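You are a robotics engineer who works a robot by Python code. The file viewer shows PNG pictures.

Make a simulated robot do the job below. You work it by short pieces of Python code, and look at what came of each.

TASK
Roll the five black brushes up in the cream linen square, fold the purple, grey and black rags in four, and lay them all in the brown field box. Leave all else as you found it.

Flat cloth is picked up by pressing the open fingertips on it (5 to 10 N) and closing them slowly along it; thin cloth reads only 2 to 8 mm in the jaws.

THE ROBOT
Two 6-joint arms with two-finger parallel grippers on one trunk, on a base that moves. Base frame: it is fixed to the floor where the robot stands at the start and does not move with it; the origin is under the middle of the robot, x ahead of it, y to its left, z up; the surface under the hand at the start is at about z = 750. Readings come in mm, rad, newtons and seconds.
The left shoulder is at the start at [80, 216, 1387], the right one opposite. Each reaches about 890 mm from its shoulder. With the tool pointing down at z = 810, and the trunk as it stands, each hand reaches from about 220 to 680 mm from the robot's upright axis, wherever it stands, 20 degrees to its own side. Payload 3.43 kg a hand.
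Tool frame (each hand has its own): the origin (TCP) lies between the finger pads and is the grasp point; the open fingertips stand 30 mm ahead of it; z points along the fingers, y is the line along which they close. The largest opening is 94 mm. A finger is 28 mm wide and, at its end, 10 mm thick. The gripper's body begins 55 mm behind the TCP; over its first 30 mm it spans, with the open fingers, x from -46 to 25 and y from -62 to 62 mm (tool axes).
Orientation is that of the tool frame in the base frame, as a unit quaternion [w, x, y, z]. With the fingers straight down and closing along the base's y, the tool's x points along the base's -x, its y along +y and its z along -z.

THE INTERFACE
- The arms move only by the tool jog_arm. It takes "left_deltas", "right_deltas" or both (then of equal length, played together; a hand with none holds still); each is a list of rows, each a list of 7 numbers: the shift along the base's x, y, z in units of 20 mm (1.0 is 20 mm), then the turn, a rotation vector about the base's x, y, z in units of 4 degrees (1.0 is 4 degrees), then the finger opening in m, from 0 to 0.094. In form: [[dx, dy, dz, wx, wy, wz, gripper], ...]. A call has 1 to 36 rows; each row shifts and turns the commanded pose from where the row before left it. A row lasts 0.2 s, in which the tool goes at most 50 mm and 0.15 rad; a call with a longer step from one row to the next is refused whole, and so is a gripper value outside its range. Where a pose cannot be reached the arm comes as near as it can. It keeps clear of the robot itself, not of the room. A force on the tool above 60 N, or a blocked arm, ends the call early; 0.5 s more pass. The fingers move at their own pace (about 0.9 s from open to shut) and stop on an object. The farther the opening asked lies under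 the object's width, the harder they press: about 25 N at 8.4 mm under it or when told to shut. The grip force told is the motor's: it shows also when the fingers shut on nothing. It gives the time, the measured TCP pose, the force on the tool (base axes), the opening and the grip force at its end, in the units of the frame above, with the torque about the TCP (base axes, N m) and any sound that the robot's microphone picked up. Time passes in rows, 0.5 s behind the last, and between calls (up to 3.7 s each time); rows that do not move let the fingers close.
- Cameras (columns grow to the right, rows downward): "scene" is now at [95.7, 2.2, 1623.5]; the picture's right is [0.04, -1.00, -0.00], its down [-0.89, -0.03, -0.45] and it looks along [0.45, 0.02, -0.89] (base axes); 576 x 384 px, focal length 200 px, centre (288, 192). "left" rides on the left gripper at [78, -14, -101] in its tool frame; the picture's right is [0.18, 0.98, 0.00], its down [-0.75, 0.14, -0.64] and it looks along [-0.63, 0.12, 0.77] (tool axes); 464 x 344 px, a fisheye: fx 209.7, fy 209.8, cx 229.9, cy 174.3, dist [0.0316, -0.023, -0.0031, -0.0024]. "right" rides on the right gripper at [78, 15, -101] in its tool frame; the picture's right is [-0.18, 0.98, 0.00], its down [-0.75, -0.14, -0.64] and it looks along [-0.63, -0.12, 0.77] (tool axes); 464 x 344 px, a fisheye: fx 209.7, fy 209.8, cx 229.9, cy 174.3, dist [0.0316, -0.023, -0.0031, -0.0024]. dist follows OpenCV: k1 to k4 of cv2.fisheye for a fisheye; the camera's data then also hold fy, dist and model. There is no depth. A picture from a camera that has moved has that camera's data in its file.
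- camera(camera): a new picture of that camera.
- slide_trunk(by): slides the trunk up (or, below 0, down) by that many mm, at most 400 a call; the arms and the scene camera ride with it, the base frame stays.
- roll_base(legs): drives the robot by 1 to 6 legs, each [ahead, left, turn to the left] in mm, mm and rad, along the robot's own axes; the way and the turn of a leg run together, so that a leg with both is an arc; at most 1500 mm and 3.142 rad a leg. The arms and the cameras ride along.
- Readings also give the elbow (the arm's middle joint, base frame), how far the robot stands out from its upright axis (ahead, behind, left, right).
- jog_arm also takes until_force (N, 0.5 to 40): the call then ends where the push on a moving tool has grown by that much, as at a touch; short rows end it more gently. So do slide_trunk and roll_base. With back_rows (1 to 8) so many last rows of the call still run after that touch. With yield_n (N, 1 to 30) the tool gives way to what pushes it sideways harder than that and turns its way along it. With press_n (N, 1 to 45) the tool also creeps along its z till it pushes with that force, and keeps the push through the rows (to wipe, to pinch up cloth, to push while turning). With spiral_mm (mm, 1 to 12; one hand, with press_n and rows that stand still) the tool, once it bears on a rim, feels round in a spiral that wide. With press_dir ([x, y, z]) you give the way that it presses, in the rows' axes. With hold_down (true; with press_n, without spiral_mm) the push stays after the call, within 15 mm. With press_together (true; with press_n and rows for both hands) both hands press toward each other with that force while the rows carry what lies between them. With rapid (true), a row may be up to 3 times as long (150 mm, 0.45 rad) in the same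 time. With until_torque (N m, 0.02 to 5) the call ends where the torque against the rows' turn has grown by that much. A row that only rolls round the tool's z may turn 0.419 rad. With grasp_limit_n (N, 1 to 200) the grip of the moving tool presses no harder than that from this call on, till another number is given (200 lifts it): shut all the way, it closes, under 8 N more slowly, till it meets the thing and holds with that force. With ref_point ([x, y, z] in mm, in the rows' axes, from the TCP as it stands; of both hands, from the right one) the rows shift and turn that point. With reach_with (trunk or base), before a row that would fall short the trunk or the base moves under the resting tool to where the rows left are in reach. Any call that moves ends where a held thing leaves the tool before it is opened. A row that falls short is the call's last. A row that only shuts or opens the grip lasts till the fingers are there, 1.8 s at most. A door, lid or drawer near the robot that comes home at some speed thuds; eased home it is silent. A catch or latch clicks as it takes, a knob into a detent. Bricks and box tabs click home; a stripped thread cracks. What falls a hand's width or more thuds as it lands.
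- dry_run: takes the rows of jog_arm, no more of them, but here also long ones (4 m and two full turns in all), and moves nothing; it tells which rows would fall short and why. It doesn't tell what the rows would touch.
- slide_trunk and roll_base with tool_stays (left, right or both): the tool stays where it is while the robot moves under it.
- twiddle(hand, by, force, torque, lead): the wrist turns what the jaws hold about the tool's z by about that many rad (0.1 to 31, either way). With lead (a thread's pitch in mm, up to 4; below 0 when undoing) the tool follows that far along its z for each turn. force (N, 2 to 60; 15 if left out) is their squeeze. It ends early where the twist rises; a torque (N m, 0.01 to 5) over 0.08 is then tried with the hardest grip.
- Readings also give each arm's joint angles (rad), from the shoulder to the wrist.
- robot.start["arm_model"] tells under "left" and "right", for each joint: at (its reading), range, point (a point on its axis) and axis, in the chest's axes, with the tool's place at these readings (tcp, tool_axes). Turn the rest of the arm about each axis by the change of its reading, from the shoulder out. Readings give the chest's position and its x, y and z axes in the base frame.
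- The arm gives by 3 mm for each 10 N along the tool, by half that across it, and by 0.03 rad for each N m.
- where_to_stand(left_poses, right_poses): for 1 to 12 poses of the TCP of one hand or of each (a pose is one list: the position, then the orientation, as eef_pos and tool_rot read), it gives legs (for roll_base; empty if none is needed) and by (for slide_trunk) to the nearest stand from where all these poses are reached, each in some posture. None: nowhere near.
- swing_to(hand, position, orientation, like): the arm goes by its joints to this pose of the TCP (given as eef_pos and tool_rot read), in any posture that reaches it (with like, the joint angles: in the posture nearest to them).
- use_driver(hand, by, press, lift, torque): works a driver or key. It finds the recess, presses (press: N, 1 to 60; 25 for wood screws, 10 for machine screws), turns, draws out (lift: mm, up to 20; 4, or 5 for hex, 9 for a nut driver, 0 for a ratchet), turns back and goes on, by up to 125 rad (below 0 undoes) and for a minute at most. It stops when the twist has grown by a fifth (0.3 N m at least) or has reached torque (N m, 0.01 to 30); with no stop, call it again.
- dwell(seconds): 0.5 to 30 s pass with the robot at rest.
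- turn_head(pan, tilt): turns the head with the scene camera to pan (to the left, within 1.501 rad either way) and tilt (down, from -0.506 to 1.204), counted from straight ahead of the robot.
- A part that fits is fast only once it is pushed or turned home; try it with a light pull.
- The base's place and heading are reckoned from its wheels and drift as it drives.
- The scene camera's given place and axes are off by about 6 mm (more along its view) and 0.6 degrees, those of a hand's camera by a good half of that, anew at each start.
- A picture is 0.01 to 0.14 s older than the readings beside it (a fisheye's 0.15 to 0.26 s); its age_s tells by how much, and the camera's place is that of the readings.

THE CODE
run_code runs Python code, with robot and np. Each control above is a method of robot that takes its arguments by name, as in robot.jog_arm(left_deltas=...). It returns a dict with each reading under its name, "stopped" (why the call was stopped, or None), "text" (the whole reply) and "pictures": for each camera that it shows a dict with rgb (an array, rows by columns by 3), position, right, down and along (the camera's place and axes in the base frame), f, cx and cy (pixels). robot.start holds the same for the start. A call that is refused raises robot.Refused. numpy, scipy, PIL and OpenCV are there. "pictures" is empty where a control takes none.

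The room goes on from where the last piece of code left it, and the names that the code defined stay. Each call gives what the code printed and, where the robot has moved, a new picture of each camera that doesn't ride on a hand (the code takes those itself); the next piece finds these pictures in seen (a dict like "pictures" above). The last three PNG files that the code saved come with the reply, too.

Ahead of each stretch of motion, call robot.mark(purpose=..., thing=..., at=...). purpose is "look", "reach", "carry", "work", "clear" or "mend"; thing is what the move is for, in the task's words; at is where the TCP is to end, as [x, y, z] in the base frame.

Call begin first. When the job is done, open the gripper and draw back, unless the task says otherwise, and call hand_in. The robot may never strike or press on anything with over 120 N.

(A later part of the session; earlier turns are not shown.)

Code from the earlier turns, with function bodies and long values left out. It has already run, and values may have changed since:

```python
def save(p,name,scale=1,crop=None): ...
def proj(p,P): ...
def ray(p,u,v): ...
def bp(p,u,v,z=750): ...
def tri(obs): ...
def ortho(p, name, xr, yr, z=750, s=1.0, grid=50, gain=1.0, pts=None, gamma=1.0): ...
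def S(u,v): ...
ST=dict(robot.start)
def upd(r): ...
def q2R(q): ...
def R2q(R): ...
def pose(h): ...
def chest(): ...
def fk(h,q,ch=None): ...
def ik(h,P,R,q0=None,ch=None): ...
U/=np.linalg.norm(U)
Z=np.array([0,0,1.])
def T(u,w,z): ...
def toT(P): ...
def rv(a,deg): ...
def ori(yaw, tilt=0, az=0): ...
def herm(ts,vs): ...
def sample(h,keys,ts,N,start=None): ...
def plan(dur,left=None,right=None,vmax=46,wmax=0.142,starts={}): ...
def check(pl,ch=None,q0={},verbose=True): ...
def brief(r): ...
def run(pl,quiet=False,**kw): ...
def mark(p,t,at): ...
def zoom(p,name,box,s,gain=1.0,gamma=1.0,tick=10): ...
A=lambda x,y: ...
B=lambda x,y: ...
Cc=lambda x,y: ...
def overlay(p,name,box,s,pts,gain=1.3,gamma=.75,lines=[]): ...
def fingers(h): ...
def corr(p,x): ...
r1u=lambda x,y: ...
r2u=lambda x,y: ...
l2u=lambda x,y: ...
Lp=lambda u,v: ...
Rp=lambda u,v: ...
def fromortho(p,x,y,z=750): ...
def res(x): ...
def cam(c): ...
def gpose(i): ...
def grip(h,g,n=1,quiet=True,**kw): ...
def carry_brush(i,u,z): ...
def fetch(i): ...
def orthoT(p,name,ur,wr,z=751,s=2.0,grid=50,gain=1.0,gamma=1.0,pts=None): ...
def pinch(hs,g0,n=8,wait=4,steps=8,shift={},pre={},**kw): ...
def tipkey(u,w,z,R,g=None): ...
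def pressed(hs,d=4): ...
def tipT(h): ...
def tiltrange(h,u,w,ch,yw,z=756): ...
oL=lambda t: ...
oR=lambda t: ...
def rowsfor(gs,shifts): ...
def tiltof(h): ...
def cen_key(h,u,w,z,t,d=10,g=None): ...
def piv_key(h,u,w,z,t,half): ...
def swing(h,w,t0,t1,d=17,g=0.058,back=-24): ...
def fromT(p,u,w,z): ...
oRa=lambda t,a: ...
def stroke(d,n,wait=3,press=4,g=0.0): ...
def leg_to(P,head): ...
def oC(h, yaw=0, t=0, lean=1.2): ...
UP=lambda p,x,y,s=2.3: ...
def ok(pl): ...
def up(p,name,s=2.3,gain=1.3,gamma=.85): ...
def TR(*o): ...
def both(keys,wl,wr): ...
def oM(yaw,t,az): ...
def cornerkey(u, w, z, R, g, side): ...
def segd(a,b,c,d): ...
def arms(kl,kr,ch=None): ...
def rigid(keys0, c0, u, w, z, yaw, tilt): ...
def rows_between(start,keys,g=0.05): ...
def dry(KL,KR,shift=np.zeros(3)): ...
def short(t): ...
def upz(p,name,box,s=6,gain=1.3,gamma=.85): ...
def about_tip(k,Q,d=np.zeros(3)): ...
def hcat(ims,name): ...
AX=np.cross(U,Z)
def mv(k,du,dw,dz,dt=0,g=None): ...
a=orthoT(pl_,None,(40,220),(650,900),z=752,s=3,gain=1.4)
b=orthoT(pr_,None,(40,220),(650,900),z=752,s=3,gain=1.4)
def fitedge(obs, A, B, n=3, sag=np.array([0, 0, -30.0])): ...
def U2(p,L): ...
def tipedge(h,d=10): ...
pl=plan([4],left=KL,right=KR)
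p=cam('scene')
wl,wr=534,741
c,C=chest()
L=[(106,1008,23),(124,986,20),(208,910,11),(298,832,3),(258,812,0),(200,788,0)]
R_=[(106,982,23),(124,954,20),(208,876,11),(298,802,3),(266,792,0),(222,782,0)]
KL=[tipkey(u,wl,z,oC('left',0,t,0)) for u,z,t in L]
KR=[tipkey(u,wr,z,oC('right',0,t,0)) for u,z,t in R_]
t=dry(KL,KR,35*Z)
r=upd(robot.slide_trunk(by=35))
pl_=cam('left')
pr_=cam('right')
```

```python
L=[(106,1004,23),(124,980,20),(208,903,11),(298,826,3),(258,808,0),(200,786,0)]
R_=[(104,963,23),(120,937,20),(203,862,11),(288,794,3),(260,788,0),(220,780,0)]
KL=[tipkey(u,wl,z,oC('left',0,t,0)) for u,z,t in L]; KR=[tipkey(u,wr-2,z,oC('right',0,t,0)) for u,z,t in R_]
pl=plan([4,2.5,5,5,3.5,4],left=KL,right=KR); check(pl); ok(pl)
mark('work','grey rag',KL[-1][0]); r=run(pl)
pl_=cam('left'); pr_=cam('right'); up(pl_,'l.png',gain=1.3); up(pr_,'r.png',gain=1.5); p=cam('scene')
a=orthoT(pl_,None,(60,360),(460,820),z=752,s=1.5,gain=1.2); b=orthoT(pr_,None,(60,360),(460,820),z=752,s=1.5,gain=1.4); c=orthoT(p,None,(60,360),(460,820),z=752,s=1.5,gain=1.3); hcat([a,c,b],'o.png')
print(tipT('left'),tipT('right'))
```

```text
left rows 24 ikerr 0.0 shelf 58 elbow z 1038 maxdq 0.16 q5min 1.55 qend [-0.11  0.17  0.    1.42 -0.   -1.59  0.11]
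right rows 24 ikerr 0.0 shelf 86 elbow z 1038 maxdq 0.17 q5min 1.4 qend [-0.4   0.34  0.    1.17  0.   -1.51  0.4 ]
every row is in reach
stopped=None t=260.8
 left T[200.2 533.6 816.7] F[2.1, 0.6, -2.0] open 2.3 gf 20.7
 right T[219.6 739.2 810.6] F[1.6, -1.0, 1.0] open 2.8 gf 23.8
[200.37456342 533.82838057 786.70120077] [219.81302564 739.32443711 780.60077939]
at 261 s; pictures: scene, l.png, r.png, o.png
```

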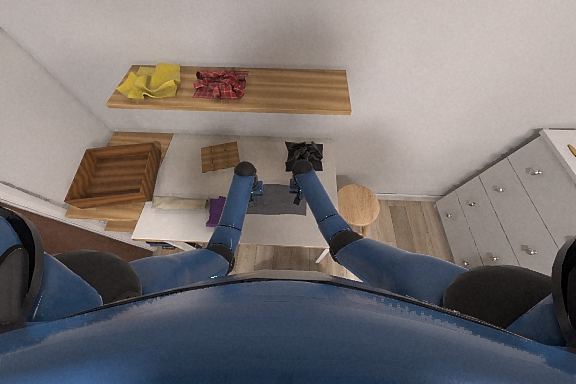

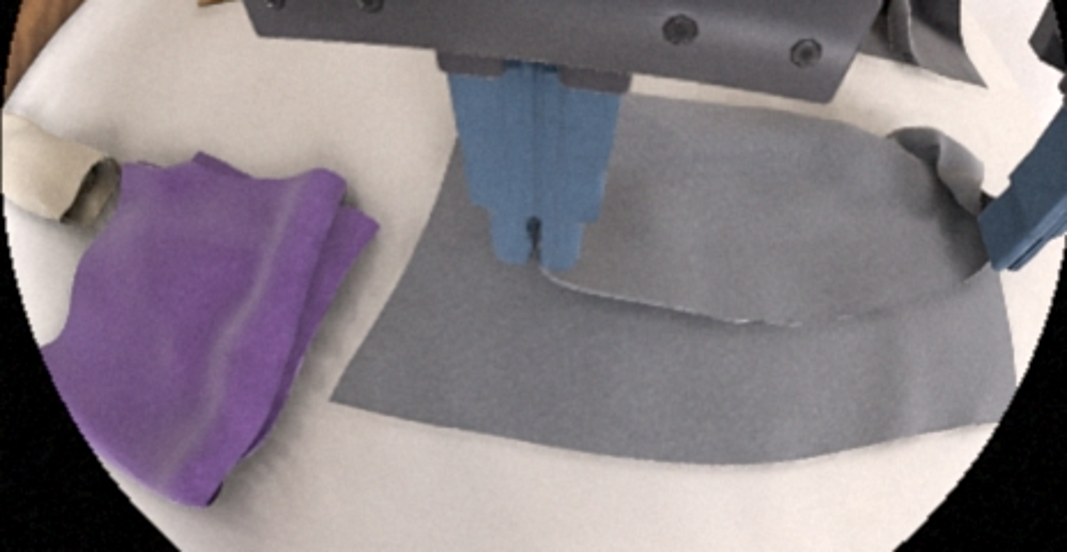

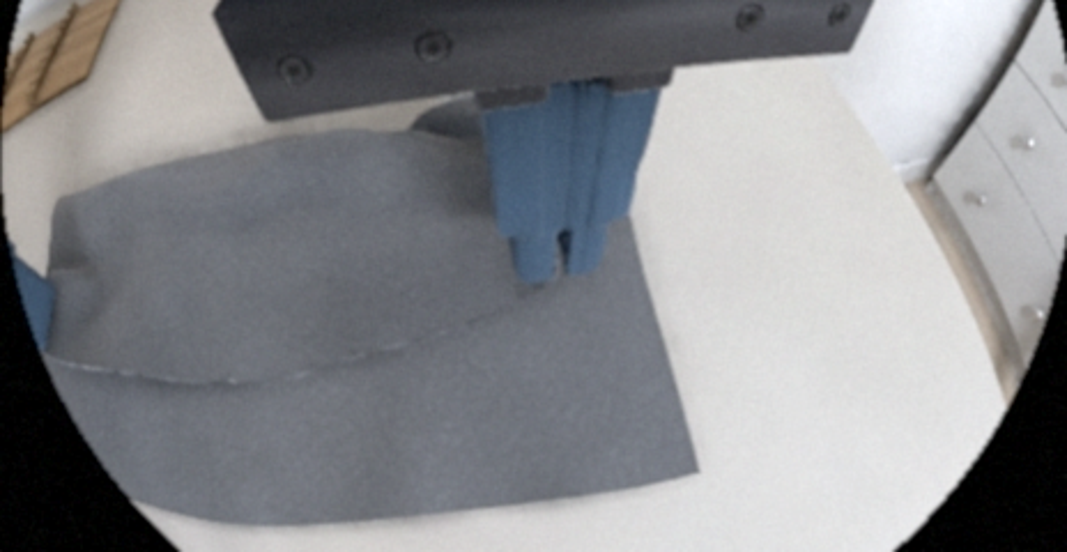

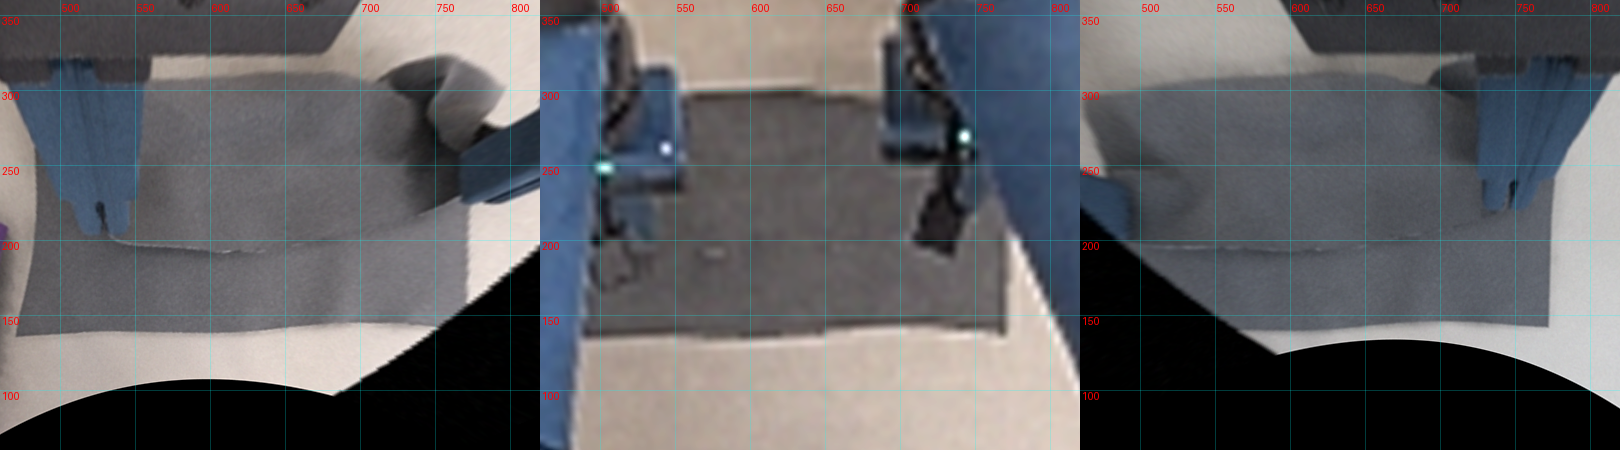

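```python
KL=[tipkey(170,523,778,oC('left',0,0,0)),tipkey(146,516,766,oC('left',0,0,0))]
KR=[tipkey(186,736,776,oC('right',0,0,0)),tipkey(158,733,766,oC('right',0,0,0))]
pl=plan([3,4],left=KL,right=KR); ok(pl)
mark('work','grey rag',KL[-1][0]); r=run(pl)
pl_=cam('left'); pr_=cam('right'); up(pl_,'l.png',gain=1.3); up(pr_,'r.png',gain=1.5); p=cam('scene')
a=orthoT(pl_,None,(60,360),(460,820),z=752,s=1.5,gain=1.2); b=orthoT(pr_,None,(60,360),(460,820),z=752,s=1.5,gain=1.4); c=orthoT(p,None,(60,360),(460,820),z=752,s=1.5,gain=1.3); hcat([a,c,b],'o.png')
```

```text
every row is in reach
stopped=None t=262.7
 left T[145.6 515.9 796.1] F[0.7, -0.9, -3.3] open 2.3 gf 19.9
 right T[158.  732.9 795.9] F[0.1, -1.1, -1.3] open 2.8 gf 23.4
at 263 s; pictures: scene, l.png, r.png, o.png
```

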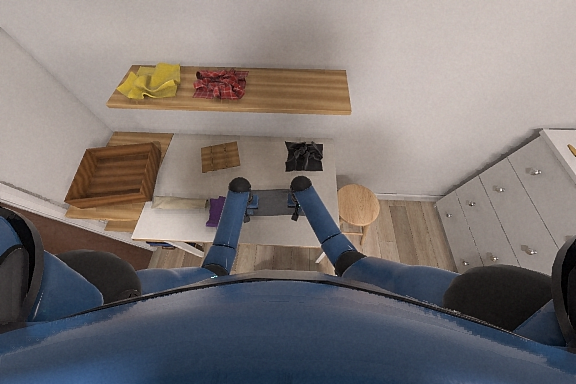

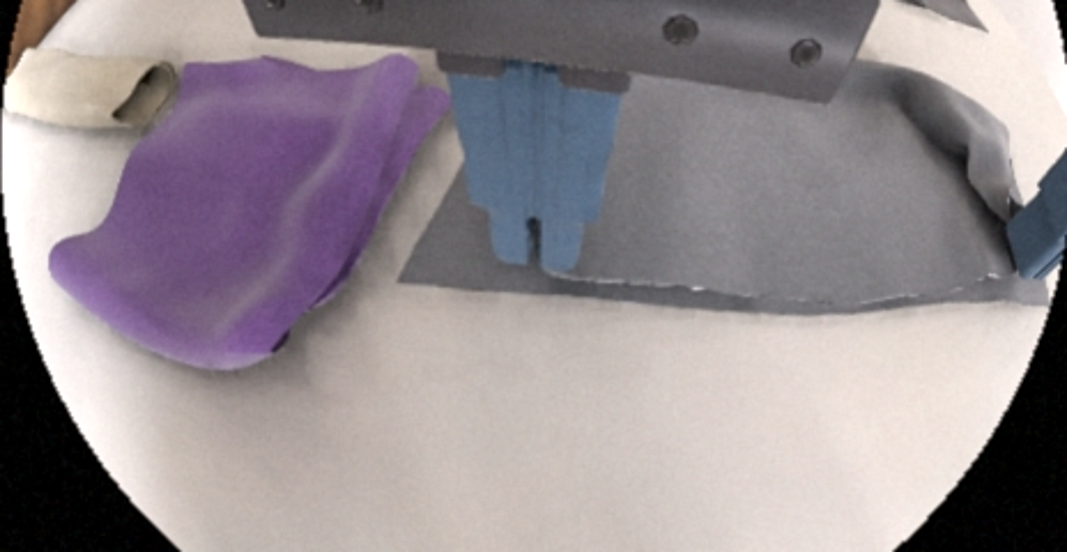

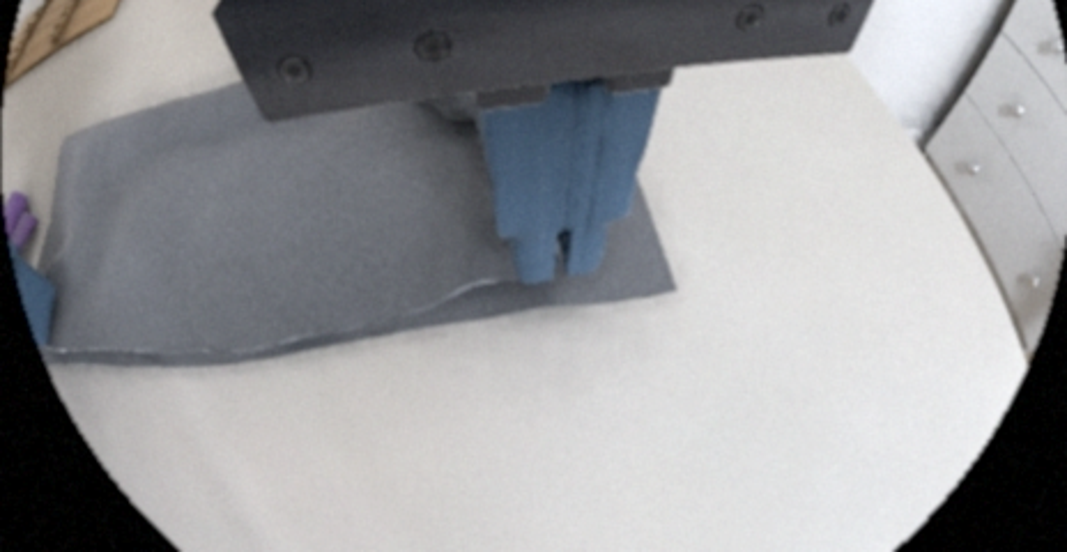

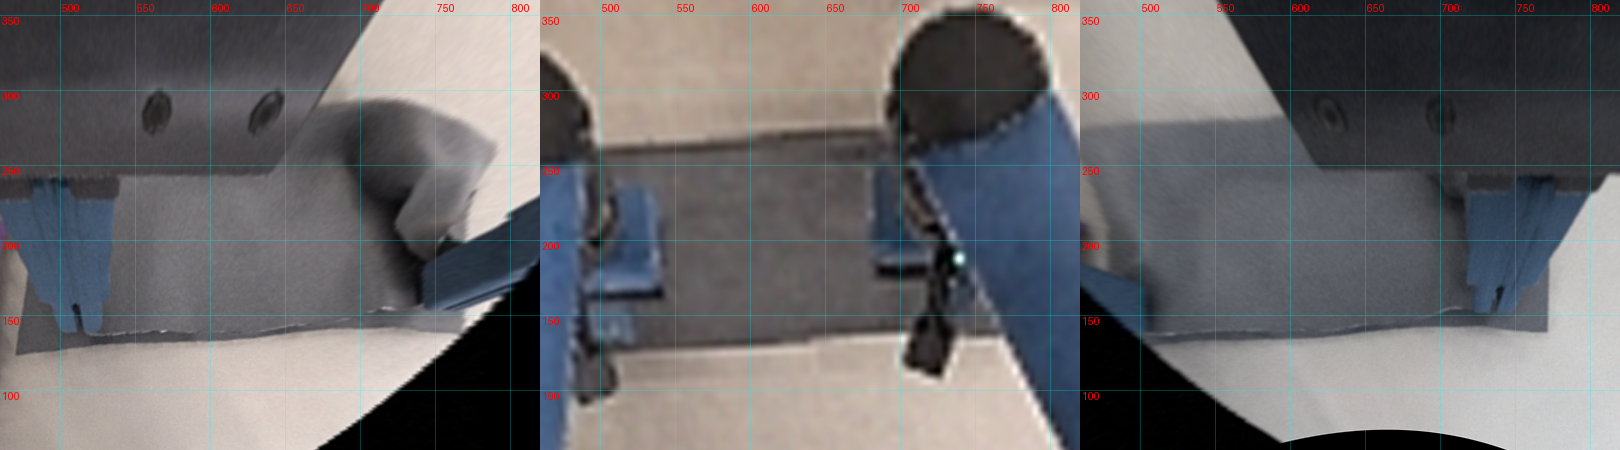

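```python
KL=[tipkey(141,515,760,oC('left',0,0,0),0.0),tipkey(141,509,760,oC('left',0,0,0),0.022),tipkey(140,501,761,oC('left',0,0,0),0.022),tipkey(140,490,768,oC('left',0,0,0),0.022),tipkey(132,488,800,oC('left',0,2,0),0.022),tipkey(115,520,850,oC('left',0,10,0),0.05)]
KR=[tipkey(151,734,760,oC('right',0,0,0),0.0),tipkey(151,741,760,oC('right',0,0,0),0.026),tipkey(150,756,760,oC('right',0,0,0),0.026),tipkey(149,778,763,oC('right',0,0,0),0.026),tipkey(150,796,795,oC('right',0,0,0),0.026),tipkey(175,790,850,oC('right',20,0,0),0.05)]
pl=plan([2,3,3,3,3,4],left=KL,right=KR); ok(pl)
mark('clear','grey rag',KL[-1][0]); r=run(pl)
pl_=cam('left'); pr_=cam('right'); up(pl_,'l.png',gain=1.3); up(pr_,'r.png',gain=1.5); p=cam('scene')
a=orthoT(pl_,None,(60,360),(460,820),z=754,s=1.5,gain=1.2); b=orthoT(pr_,None,(60,360),(460,820),z=754,s=1.5,gain=1.4); c=orthoT(p,None,(60,360),(460,820),z=754,s=1.5,gain=1.3); hcat([a,c,b],'o.png')
```

```text
every row is in reach
stopped=None t=266.8
 left T[109.6 519.5 880. ] F[1.0, 1.8, -3.3] open 50.4 gf 0.1
 right T[175.7 789.8 879.9] F[0.2, -1.1, 0.4] open 49.7 gf 0.1
at 267 s; pictures: scene, l.png, r.png, o.png
```

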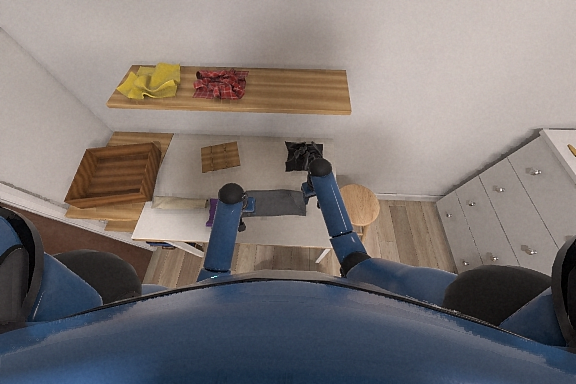

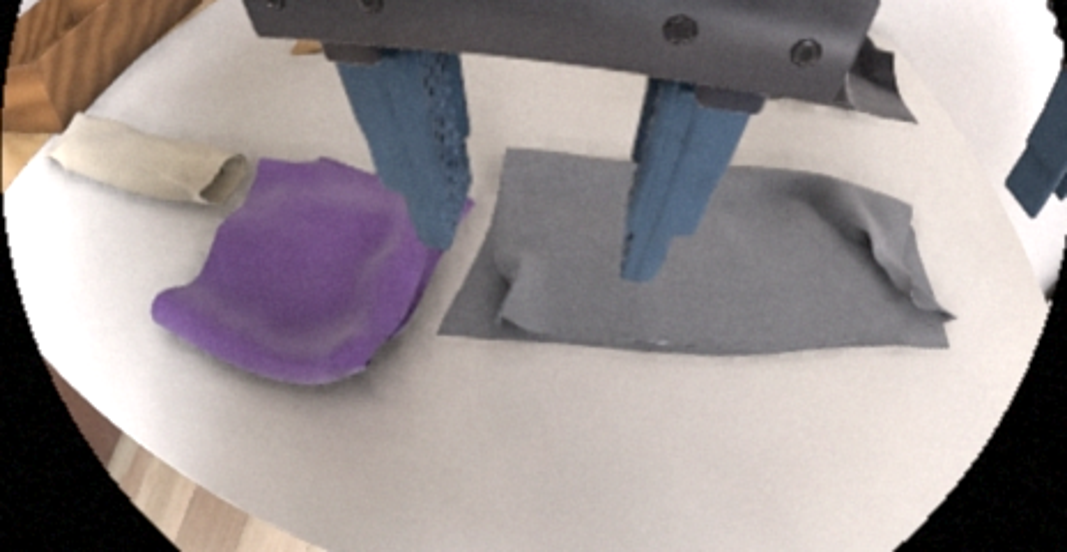

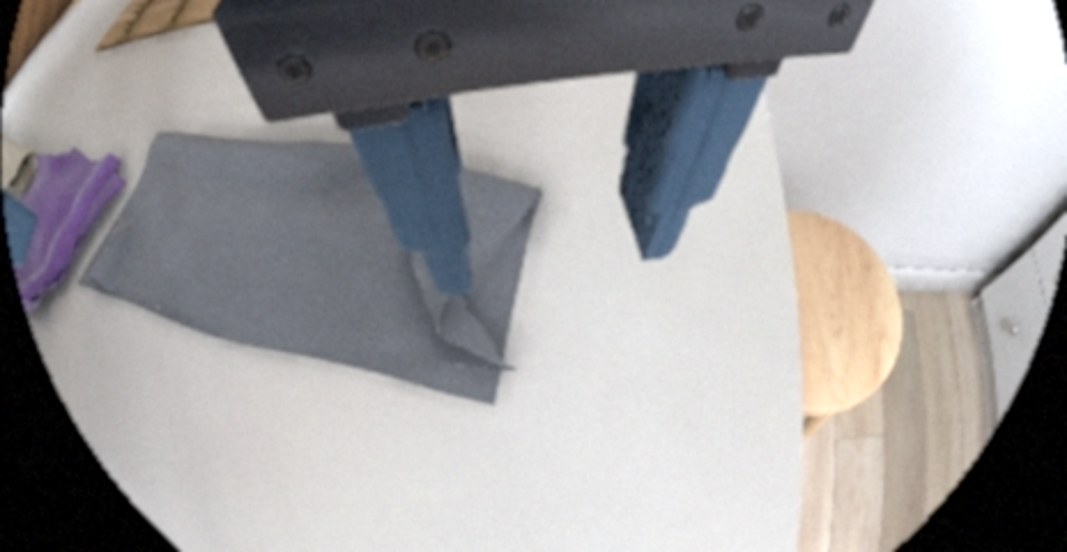

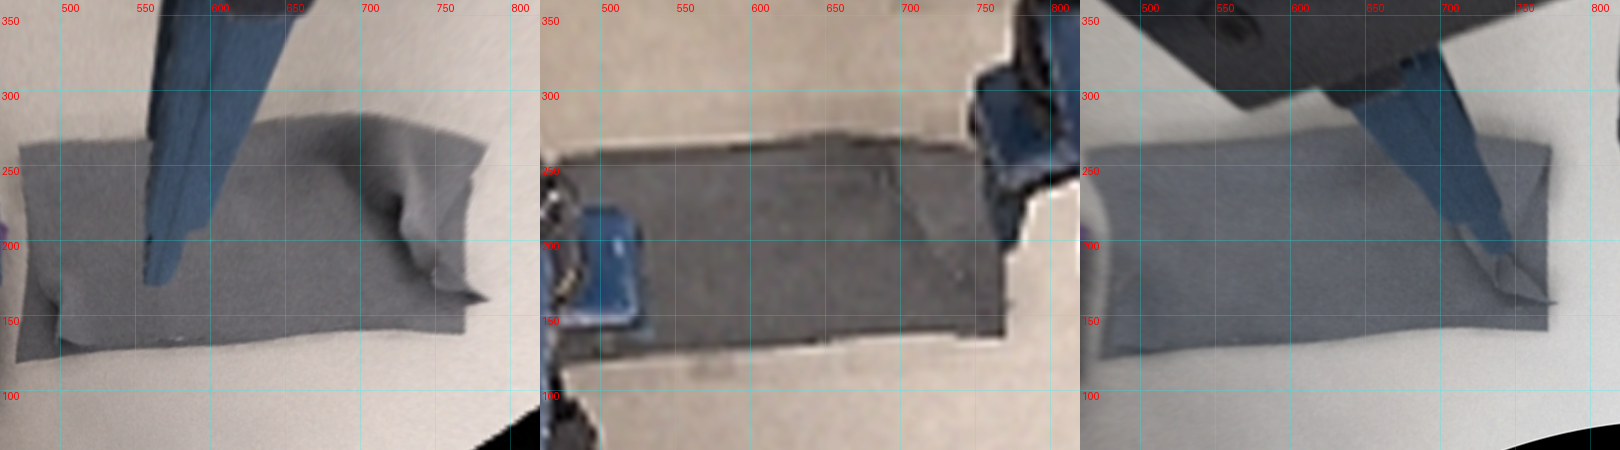

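```python
print([ (k,v) for k,v in ST.items() if 'ahead' in k or 'stand' in k])
def fold2(un,uf,wm,yaw,wf,ue,te=24,tl=12):
    dwn=(uf-un)/2*np.tan(np.radians(yaw))
    k0={'left':cornerkey(un,wm+dwn,751,oM(yaw,tl,yaw),.07,1)[:2],'right':tipkey(uf,wm-dwn,751,oM(180+yaw,0,0),.07)[:2]}
    c0=T((un+uf)/2,wm,751); um=(un+uf)/2
    k1={'left':about_tip(k0['left'],rv(AX,3)),'right':k0['right']}
    Y=-90-yaw
    path=[(um,wm,790,0,0),(um+17,wm-10,880,-14,0),(245,(wm+wf)/2,905,-50,2),(ue+170,wf,905,Y,10),(ue+108,wf,869,Y,te-1),(ue+25,wf,802,Y,te),(ue-15,wf,766,Y,te)]
    KL=[cornerkey(un-15,wm-20,815,oM(yaw,tl+2,yaw),.07,1),cornerkey(un-7,wm,785,oM(yaw,tl+2,yaw),.07,1),k0['left']]
    KR=[tipkey(uf-20,wm+140,845,oM(90,2,0),.07), tipkey(uf+6,wm+30,797,oM(172,0,4),.07),k0['right']]
    for q in path:
        k=rigid(k1,c0,*q); KL.append(k['left']); KR.append(k['right'])
    return KL,KR
KL,KR=fold2(141,256,621,2.5,565,120)
for dz in (0,-35,-70,-100,-140): print(dz,short(dry(KL,KR,dz*Z)))
upz(pl_,'l.png',(170,50,440,170),4.5)
```

```text
[('stands out', [520.0, 370.0, 350.0, 360.0])]
0 right hand would fall short: row 3 (row 3: the arm is stretched; short by 15.0 mm
-35 every row is in reach
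-70 right hand would fall short: row 3 (row 3: the arm would meet the other arm; short by 4.0 mm
-100 left hand would fall short: row 6, 7 (row 6: joint 5 at its end (1 is at the shoulder); short by 12.0 mm | right hand would fall short: row 3 (row 3: the arm would meet the other arm; short by 8.0 mm
-140 left hand would fall short: row 5, 6, 7 (row 5: joint 5 at its end (1 is at the shoulder); short by 30.0 mm | right hand would fall short: row 1, 2, 6, 7 (row 1: joint 5 at its end (1 is at the shoulder); short by 43.0 mm
at 267 s; pictures: scene, l.png
```

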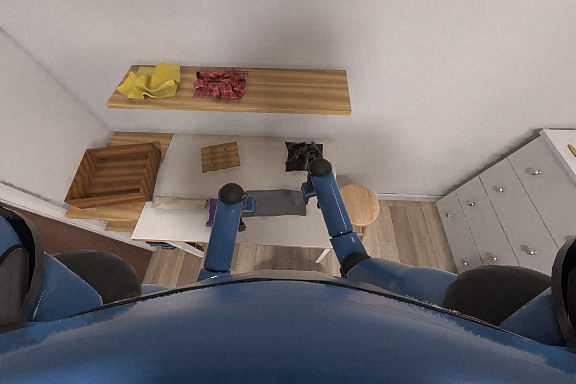

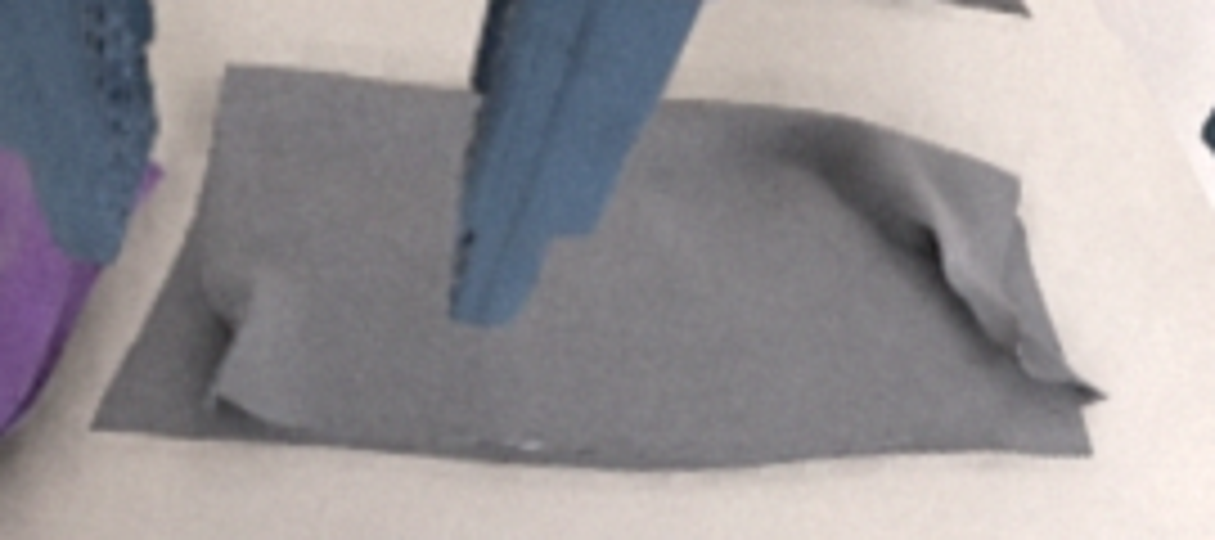

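```python
mark('reach','grey rag',pose('left')[0]-35*Z)
r=upd(robot.slide_trunk(by=-35)); print(chest()[0])
KL=[cornerkey(118,570,812,oM(3,13,4),.07,1),cornerkey(132,615,785,oM(4,15,4),.07,1),cornerkey(141,624,759,oM(4,13,4),.07,1)]
KR=[tipkey(235,745,825,oM(100,2,0),.07), tipkey(263,648,797,oM(172,0,4),.07),tipkey(258,617,763,oM(184,0,4),.07)]
pl=plan([10,9,5],left=KL,right=KR); check(pl); ok(pl)
mark('reach','grey rag',KL[-1][0]); r=run(pl)
pl_=cam('left'); pr_=cam('right'); up(pl_,'l.png'); up(pr_,'r.png')
print(tipT('left'),tipT('right'))
```

```text
[-115.6 -575.7 1367.4]
left rows 32 ikerr 0.0 shelf 251 elbow z 1003 maxdq 0.03 q5min 1.45 qend [-0.41 -0.03  0.    1.68 -0.11 -1.45  0.49]
right rows 32 ikerr 0.0 shelf 88 elbow z 1015 maxdq 0.13 q5min 1.31 qend [-0.57  0.7   0.    0.61  0.   -1.31 -2.64]
every row is in reach
stopped=None t=274.7
 left T[148.3 624.4 791.5] F[-0.7, 1.0, -0.7] open 70.4 gf 0.0
 right T[258.3 617.  792.6] F[0.3, -0.3, -0.4] open 69.7 gf 0.1
[155.09493801 623.81534024 762.27984013] [258.15274412 616.93942273 762.60048033]
at 275 s; pictures: scene, l.png, r.png
```

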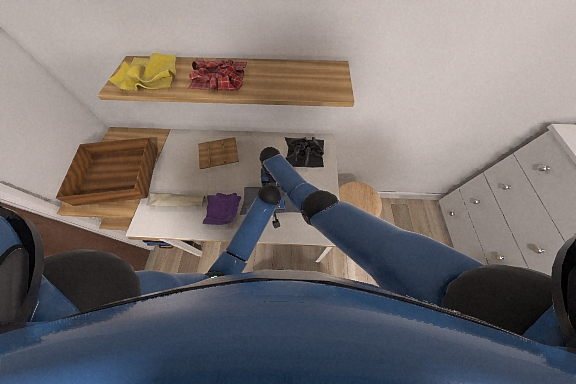

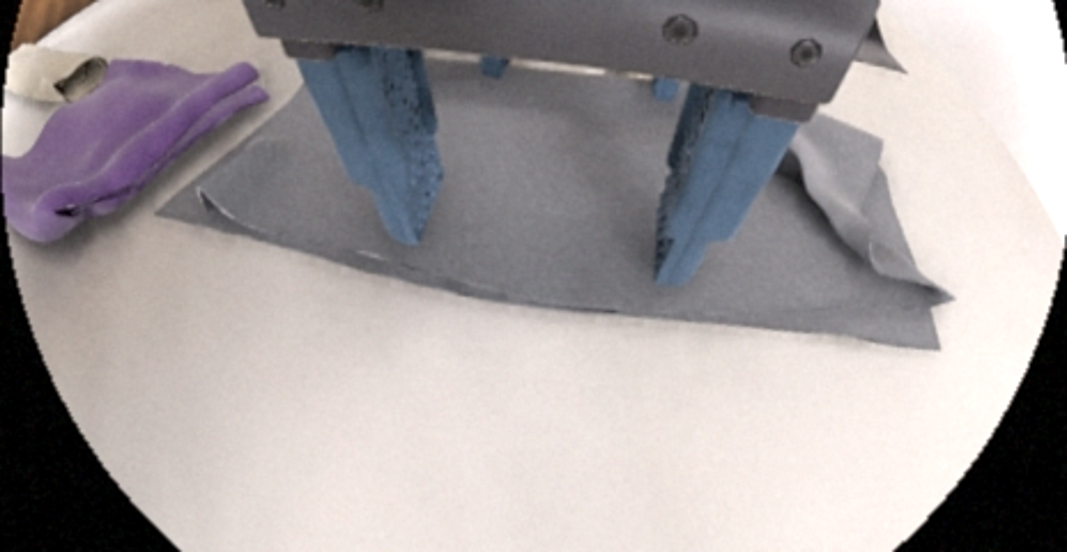

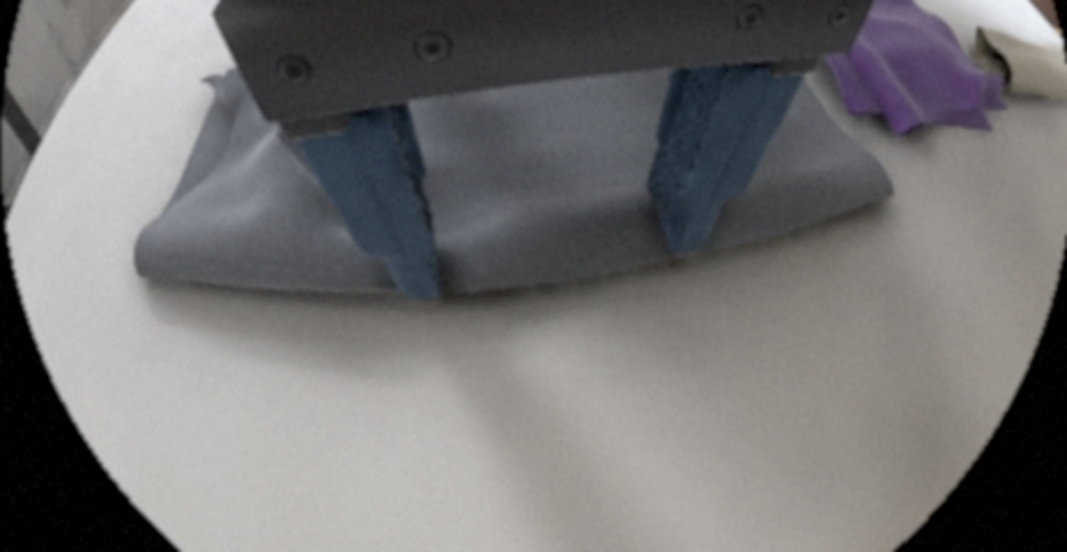

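```python
mark('work','grey rag',pose('left')[0]-8*Z)
r=pinch(['left','right'],0.07,n=8,wait=5,steps=9,pre={'right':-6*Z,'left':-4*Z})
pl_=cam('left'); pr_=cam('right'); up(pl_,'l.png'); up(pr_,'r.png',gain=1.7); upz(pl_,'o.png',(170,60,300,150),7)
print(tipT('left'),tipT('right'))
```

```text
stopped=None t=279.6
 left T[150.1 625.6 784.8] F[1.7, 0.1, 7.0] open 11.5 gf 25.0
 right T[259.1 616.5 782.2] F[-2.0, -1.0, 9.2] open 10.8 gf 23.6
[156.86999529 624.916489   755.57966251] [259.33915397 616.31892848 752.20150102]
at 280 s; pictures: scene, l.png, r.png, o.png
```

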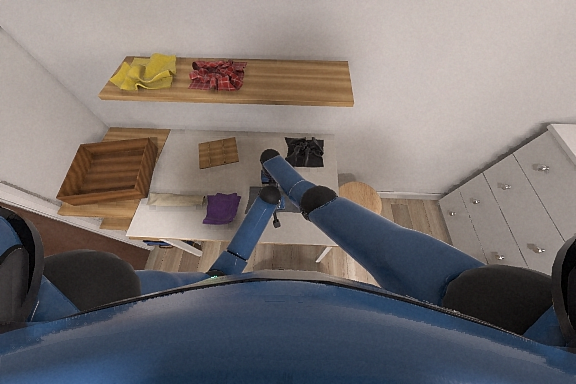

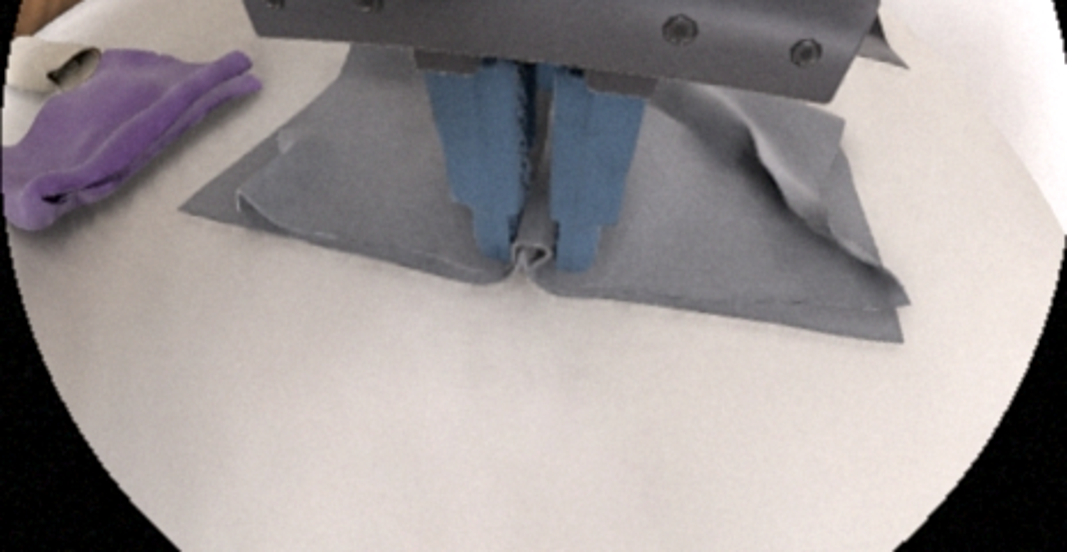

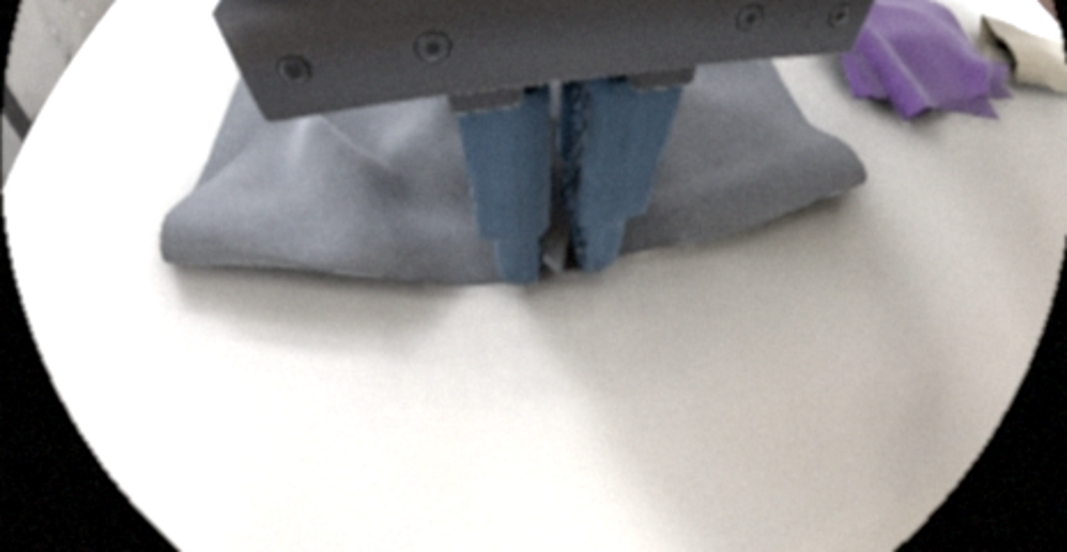

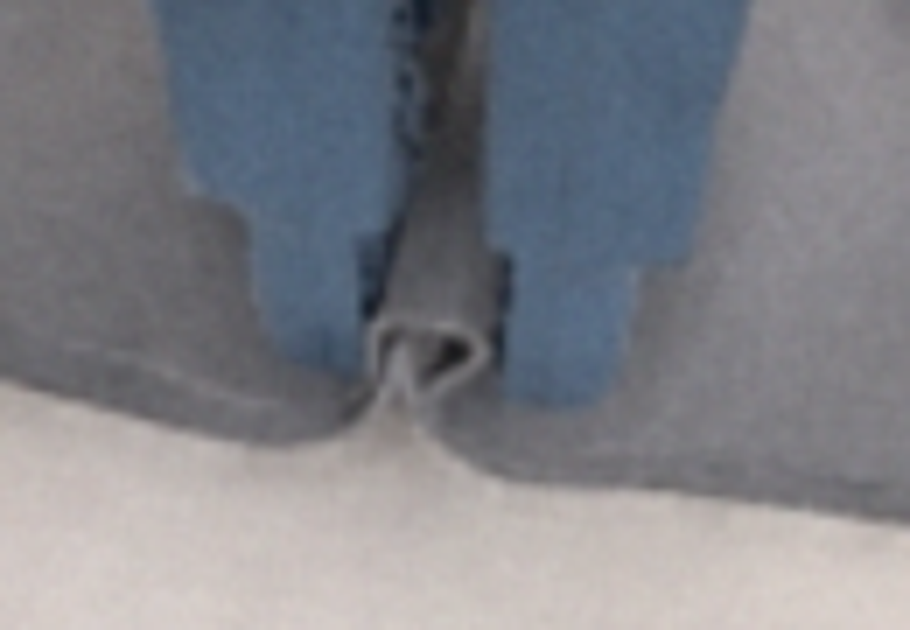

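```python
k0={h:pose(h) for h in('left','right')}
c0=T(201,620.5,751)
k1={'left':about_tip(k0['left'],rv(AX,3),-1*U),'right':about_tip(k0['right'],np.eye(3),0*U)}
st=pressed(['left','right'],3)
ks=[rigid(k1,c0,*q) for q in [(201,620.5,754,0,0),(201,620.5,766,0,0)]]
pl=plan([3,4],left=[k['left']+(0.0,) for k in ks],right=[k['right']+(0.0,) for k in ks],starts=st); ok(pl)
mark('work','grey rag',ks[-1]['left'][0]); r=run(pl)
pl_=cam('left'); pr_=cam('right'); up(pl_,'l.png'); upz(pr_,'r.png',(180,60,310,150),7,gain=1.5); upz(pl_,'o.png',(170,60,300,150),7)
```

```text
every row is in reach
stopped=None t=281.3
 left T[147.5 623.6 798.1] F[0.7, 0.7, -3.7] open 11.0 gf 24.3
 right T[257.4 617.  797.1] F[-2.4, -1.7, 0.6] open 4.8 gf 16.8
at 281 s; pictures: scene, l.png, r.png, o.png
```

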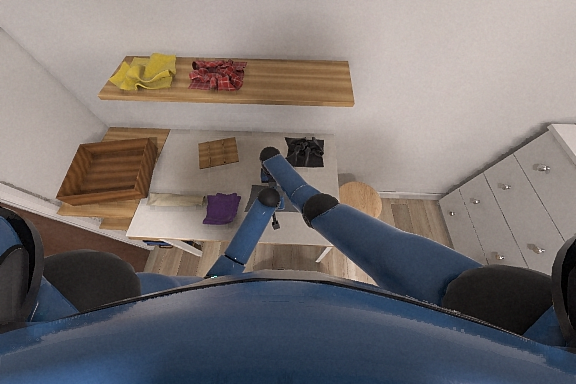

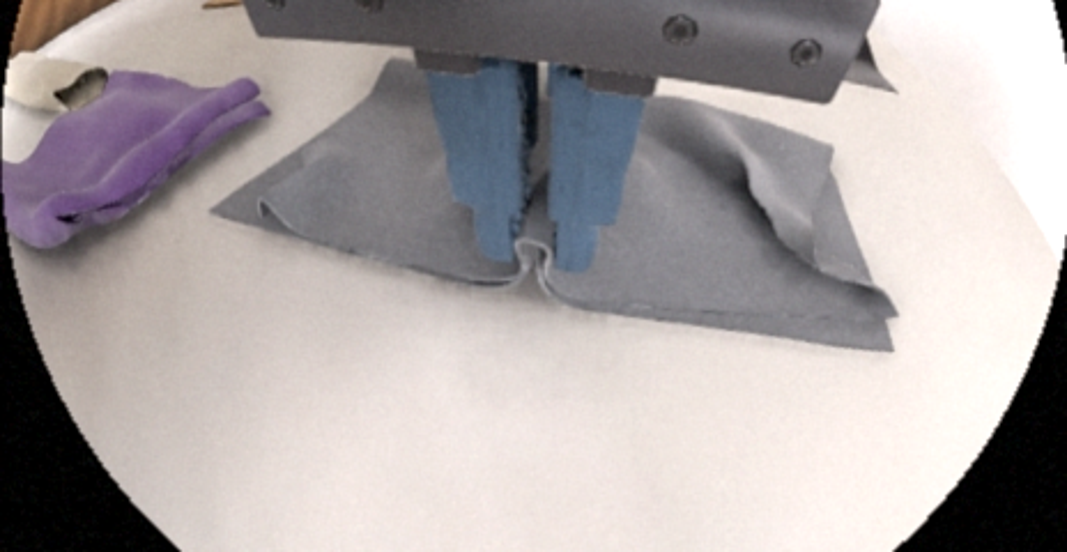

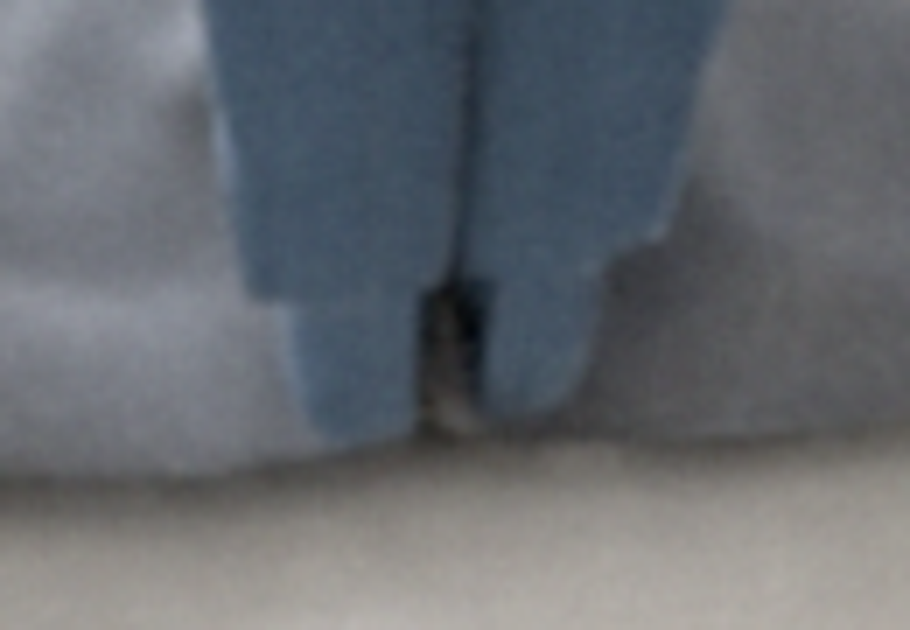

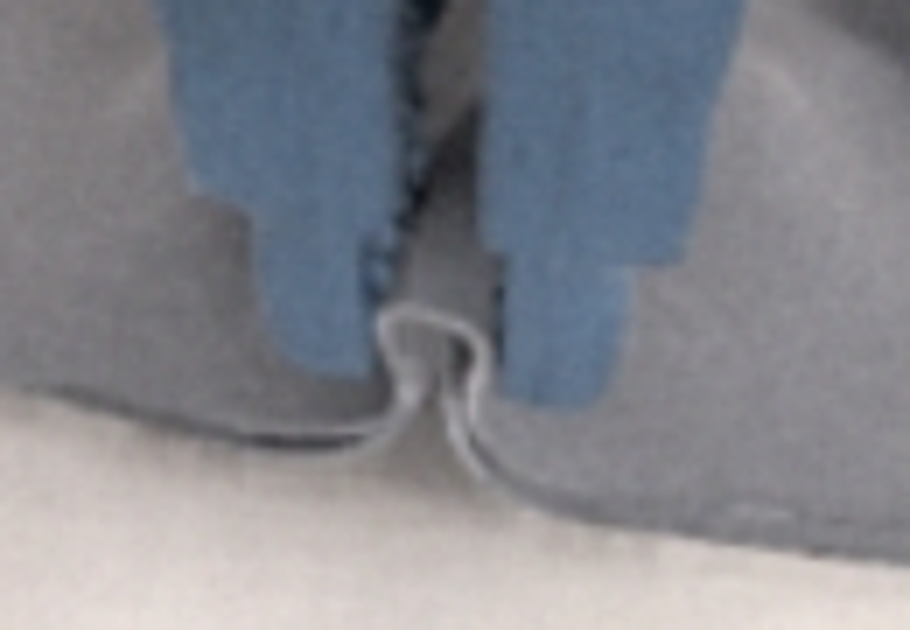

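```python
ks=[rigid(k1,c0,*q) for q in [(201,620.5,800,0,0),(203,620,850,-3,0)]]
pl=plan([4,5],left=[k['left']+(0.0,) for k in ks],right=[k['right']+(0.0,) for k in ks]); ok(pl)
mark('work','grey rag',ks[-1]['left'][0]); r=run(pl)
pl_=cam('left'); pr_=cam('right'); up(pl_,'l.png'); up(pr_,'r.png',gain=1.5); upz(pl_,'o.png',(160,70,310,210),6)
```

```text
every row is in reach
stopped=None t=283.6
 left T[149.3 622.6 883.2] F[3.8, 0.2, -2.6] open 11.0 gf 24.8
 right T[261.3 619.1 880.9] F[-3.5, -1.6, -0.8] open 3.7 gf 25.1
at 284 s; pictures: scene, l.png, r.png, o.png
```

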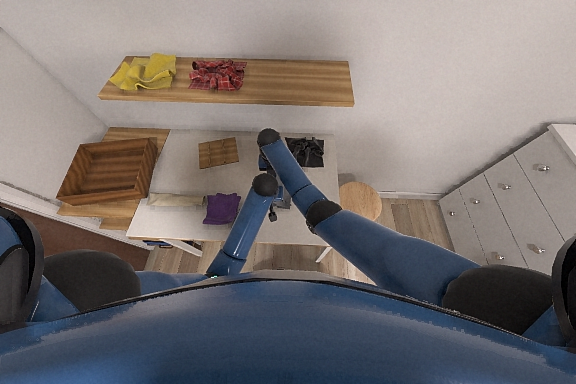

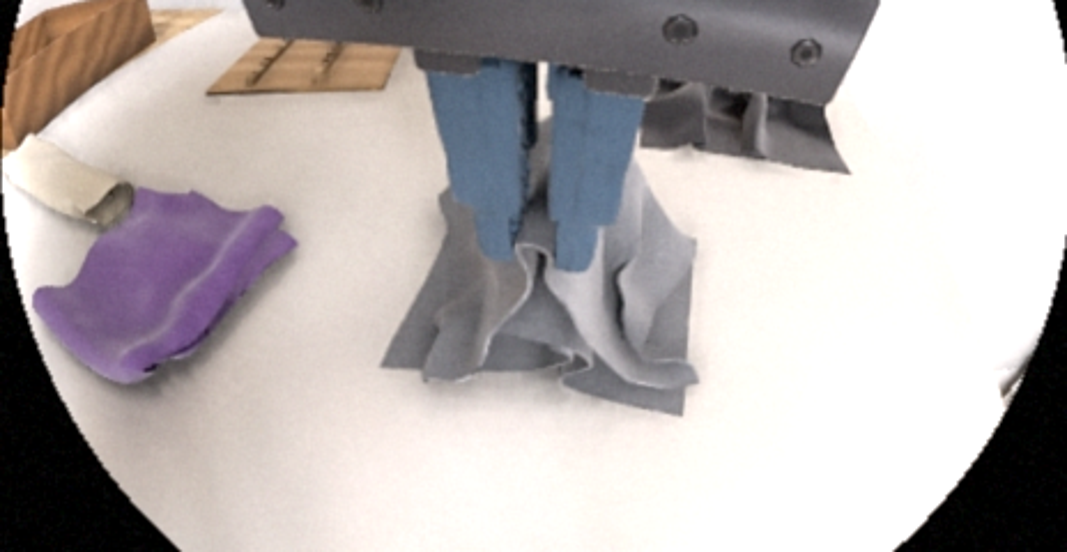

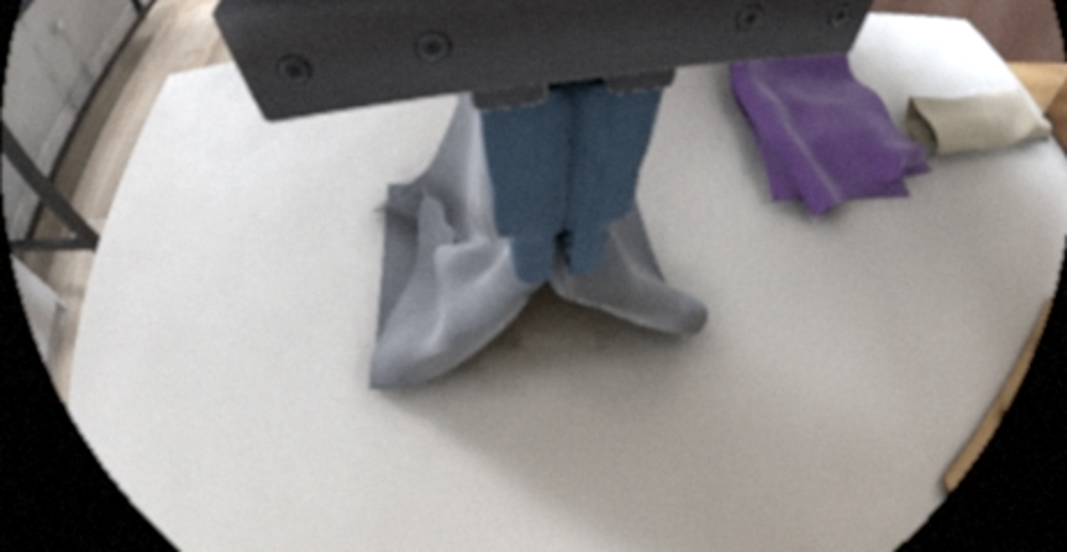

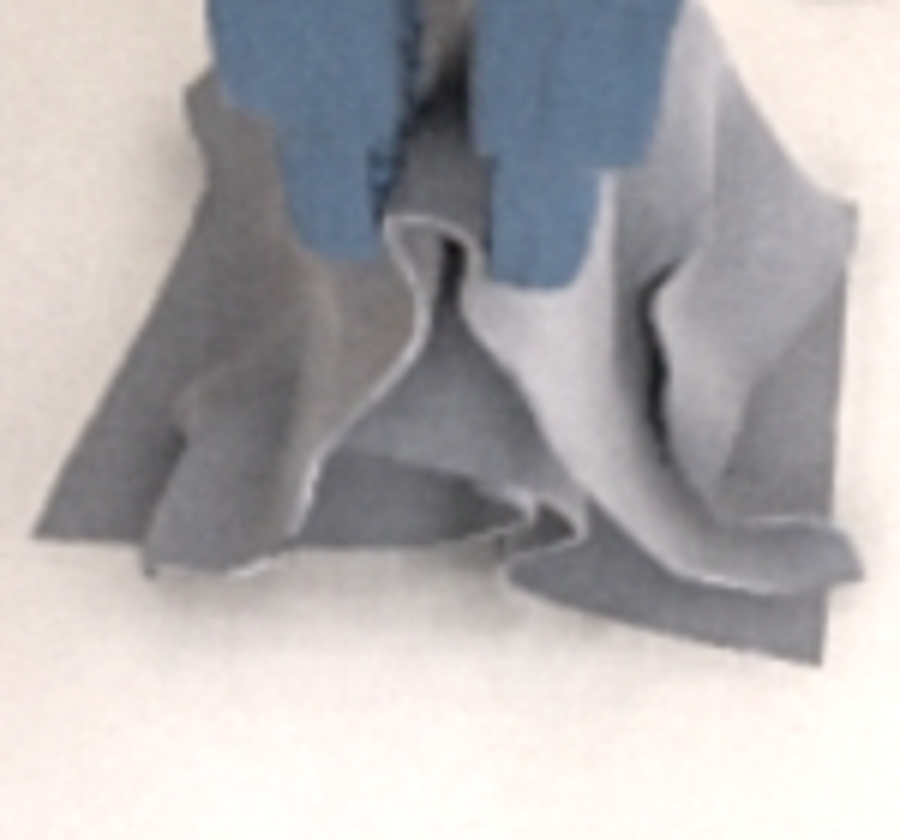

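```python
a=orthoT(pl_,None,(80,320),(460,780),z=753,s=2.2,gain=1.1); b=orthoT(pr_,None,(80,320),(460,780),z=753,s=2.2,gain=1.4); hcat([a,b],'o.png')
for n,q in (('NL',UP(pl_,380,366)),('NR',UP(pl_,682,415)),('FRfold',UP(pr_,372,386)),('FLfold',UP(pr_,703,325))): print(n,toT(bp(*q,753)).round())
```

```text
NL [147. 551. 753.]
NR [154. 694. 753.]
FRfold [276. 705. 753.]
FLfold [272. 539. 753.]
at 284 s; pictures: o.png
```

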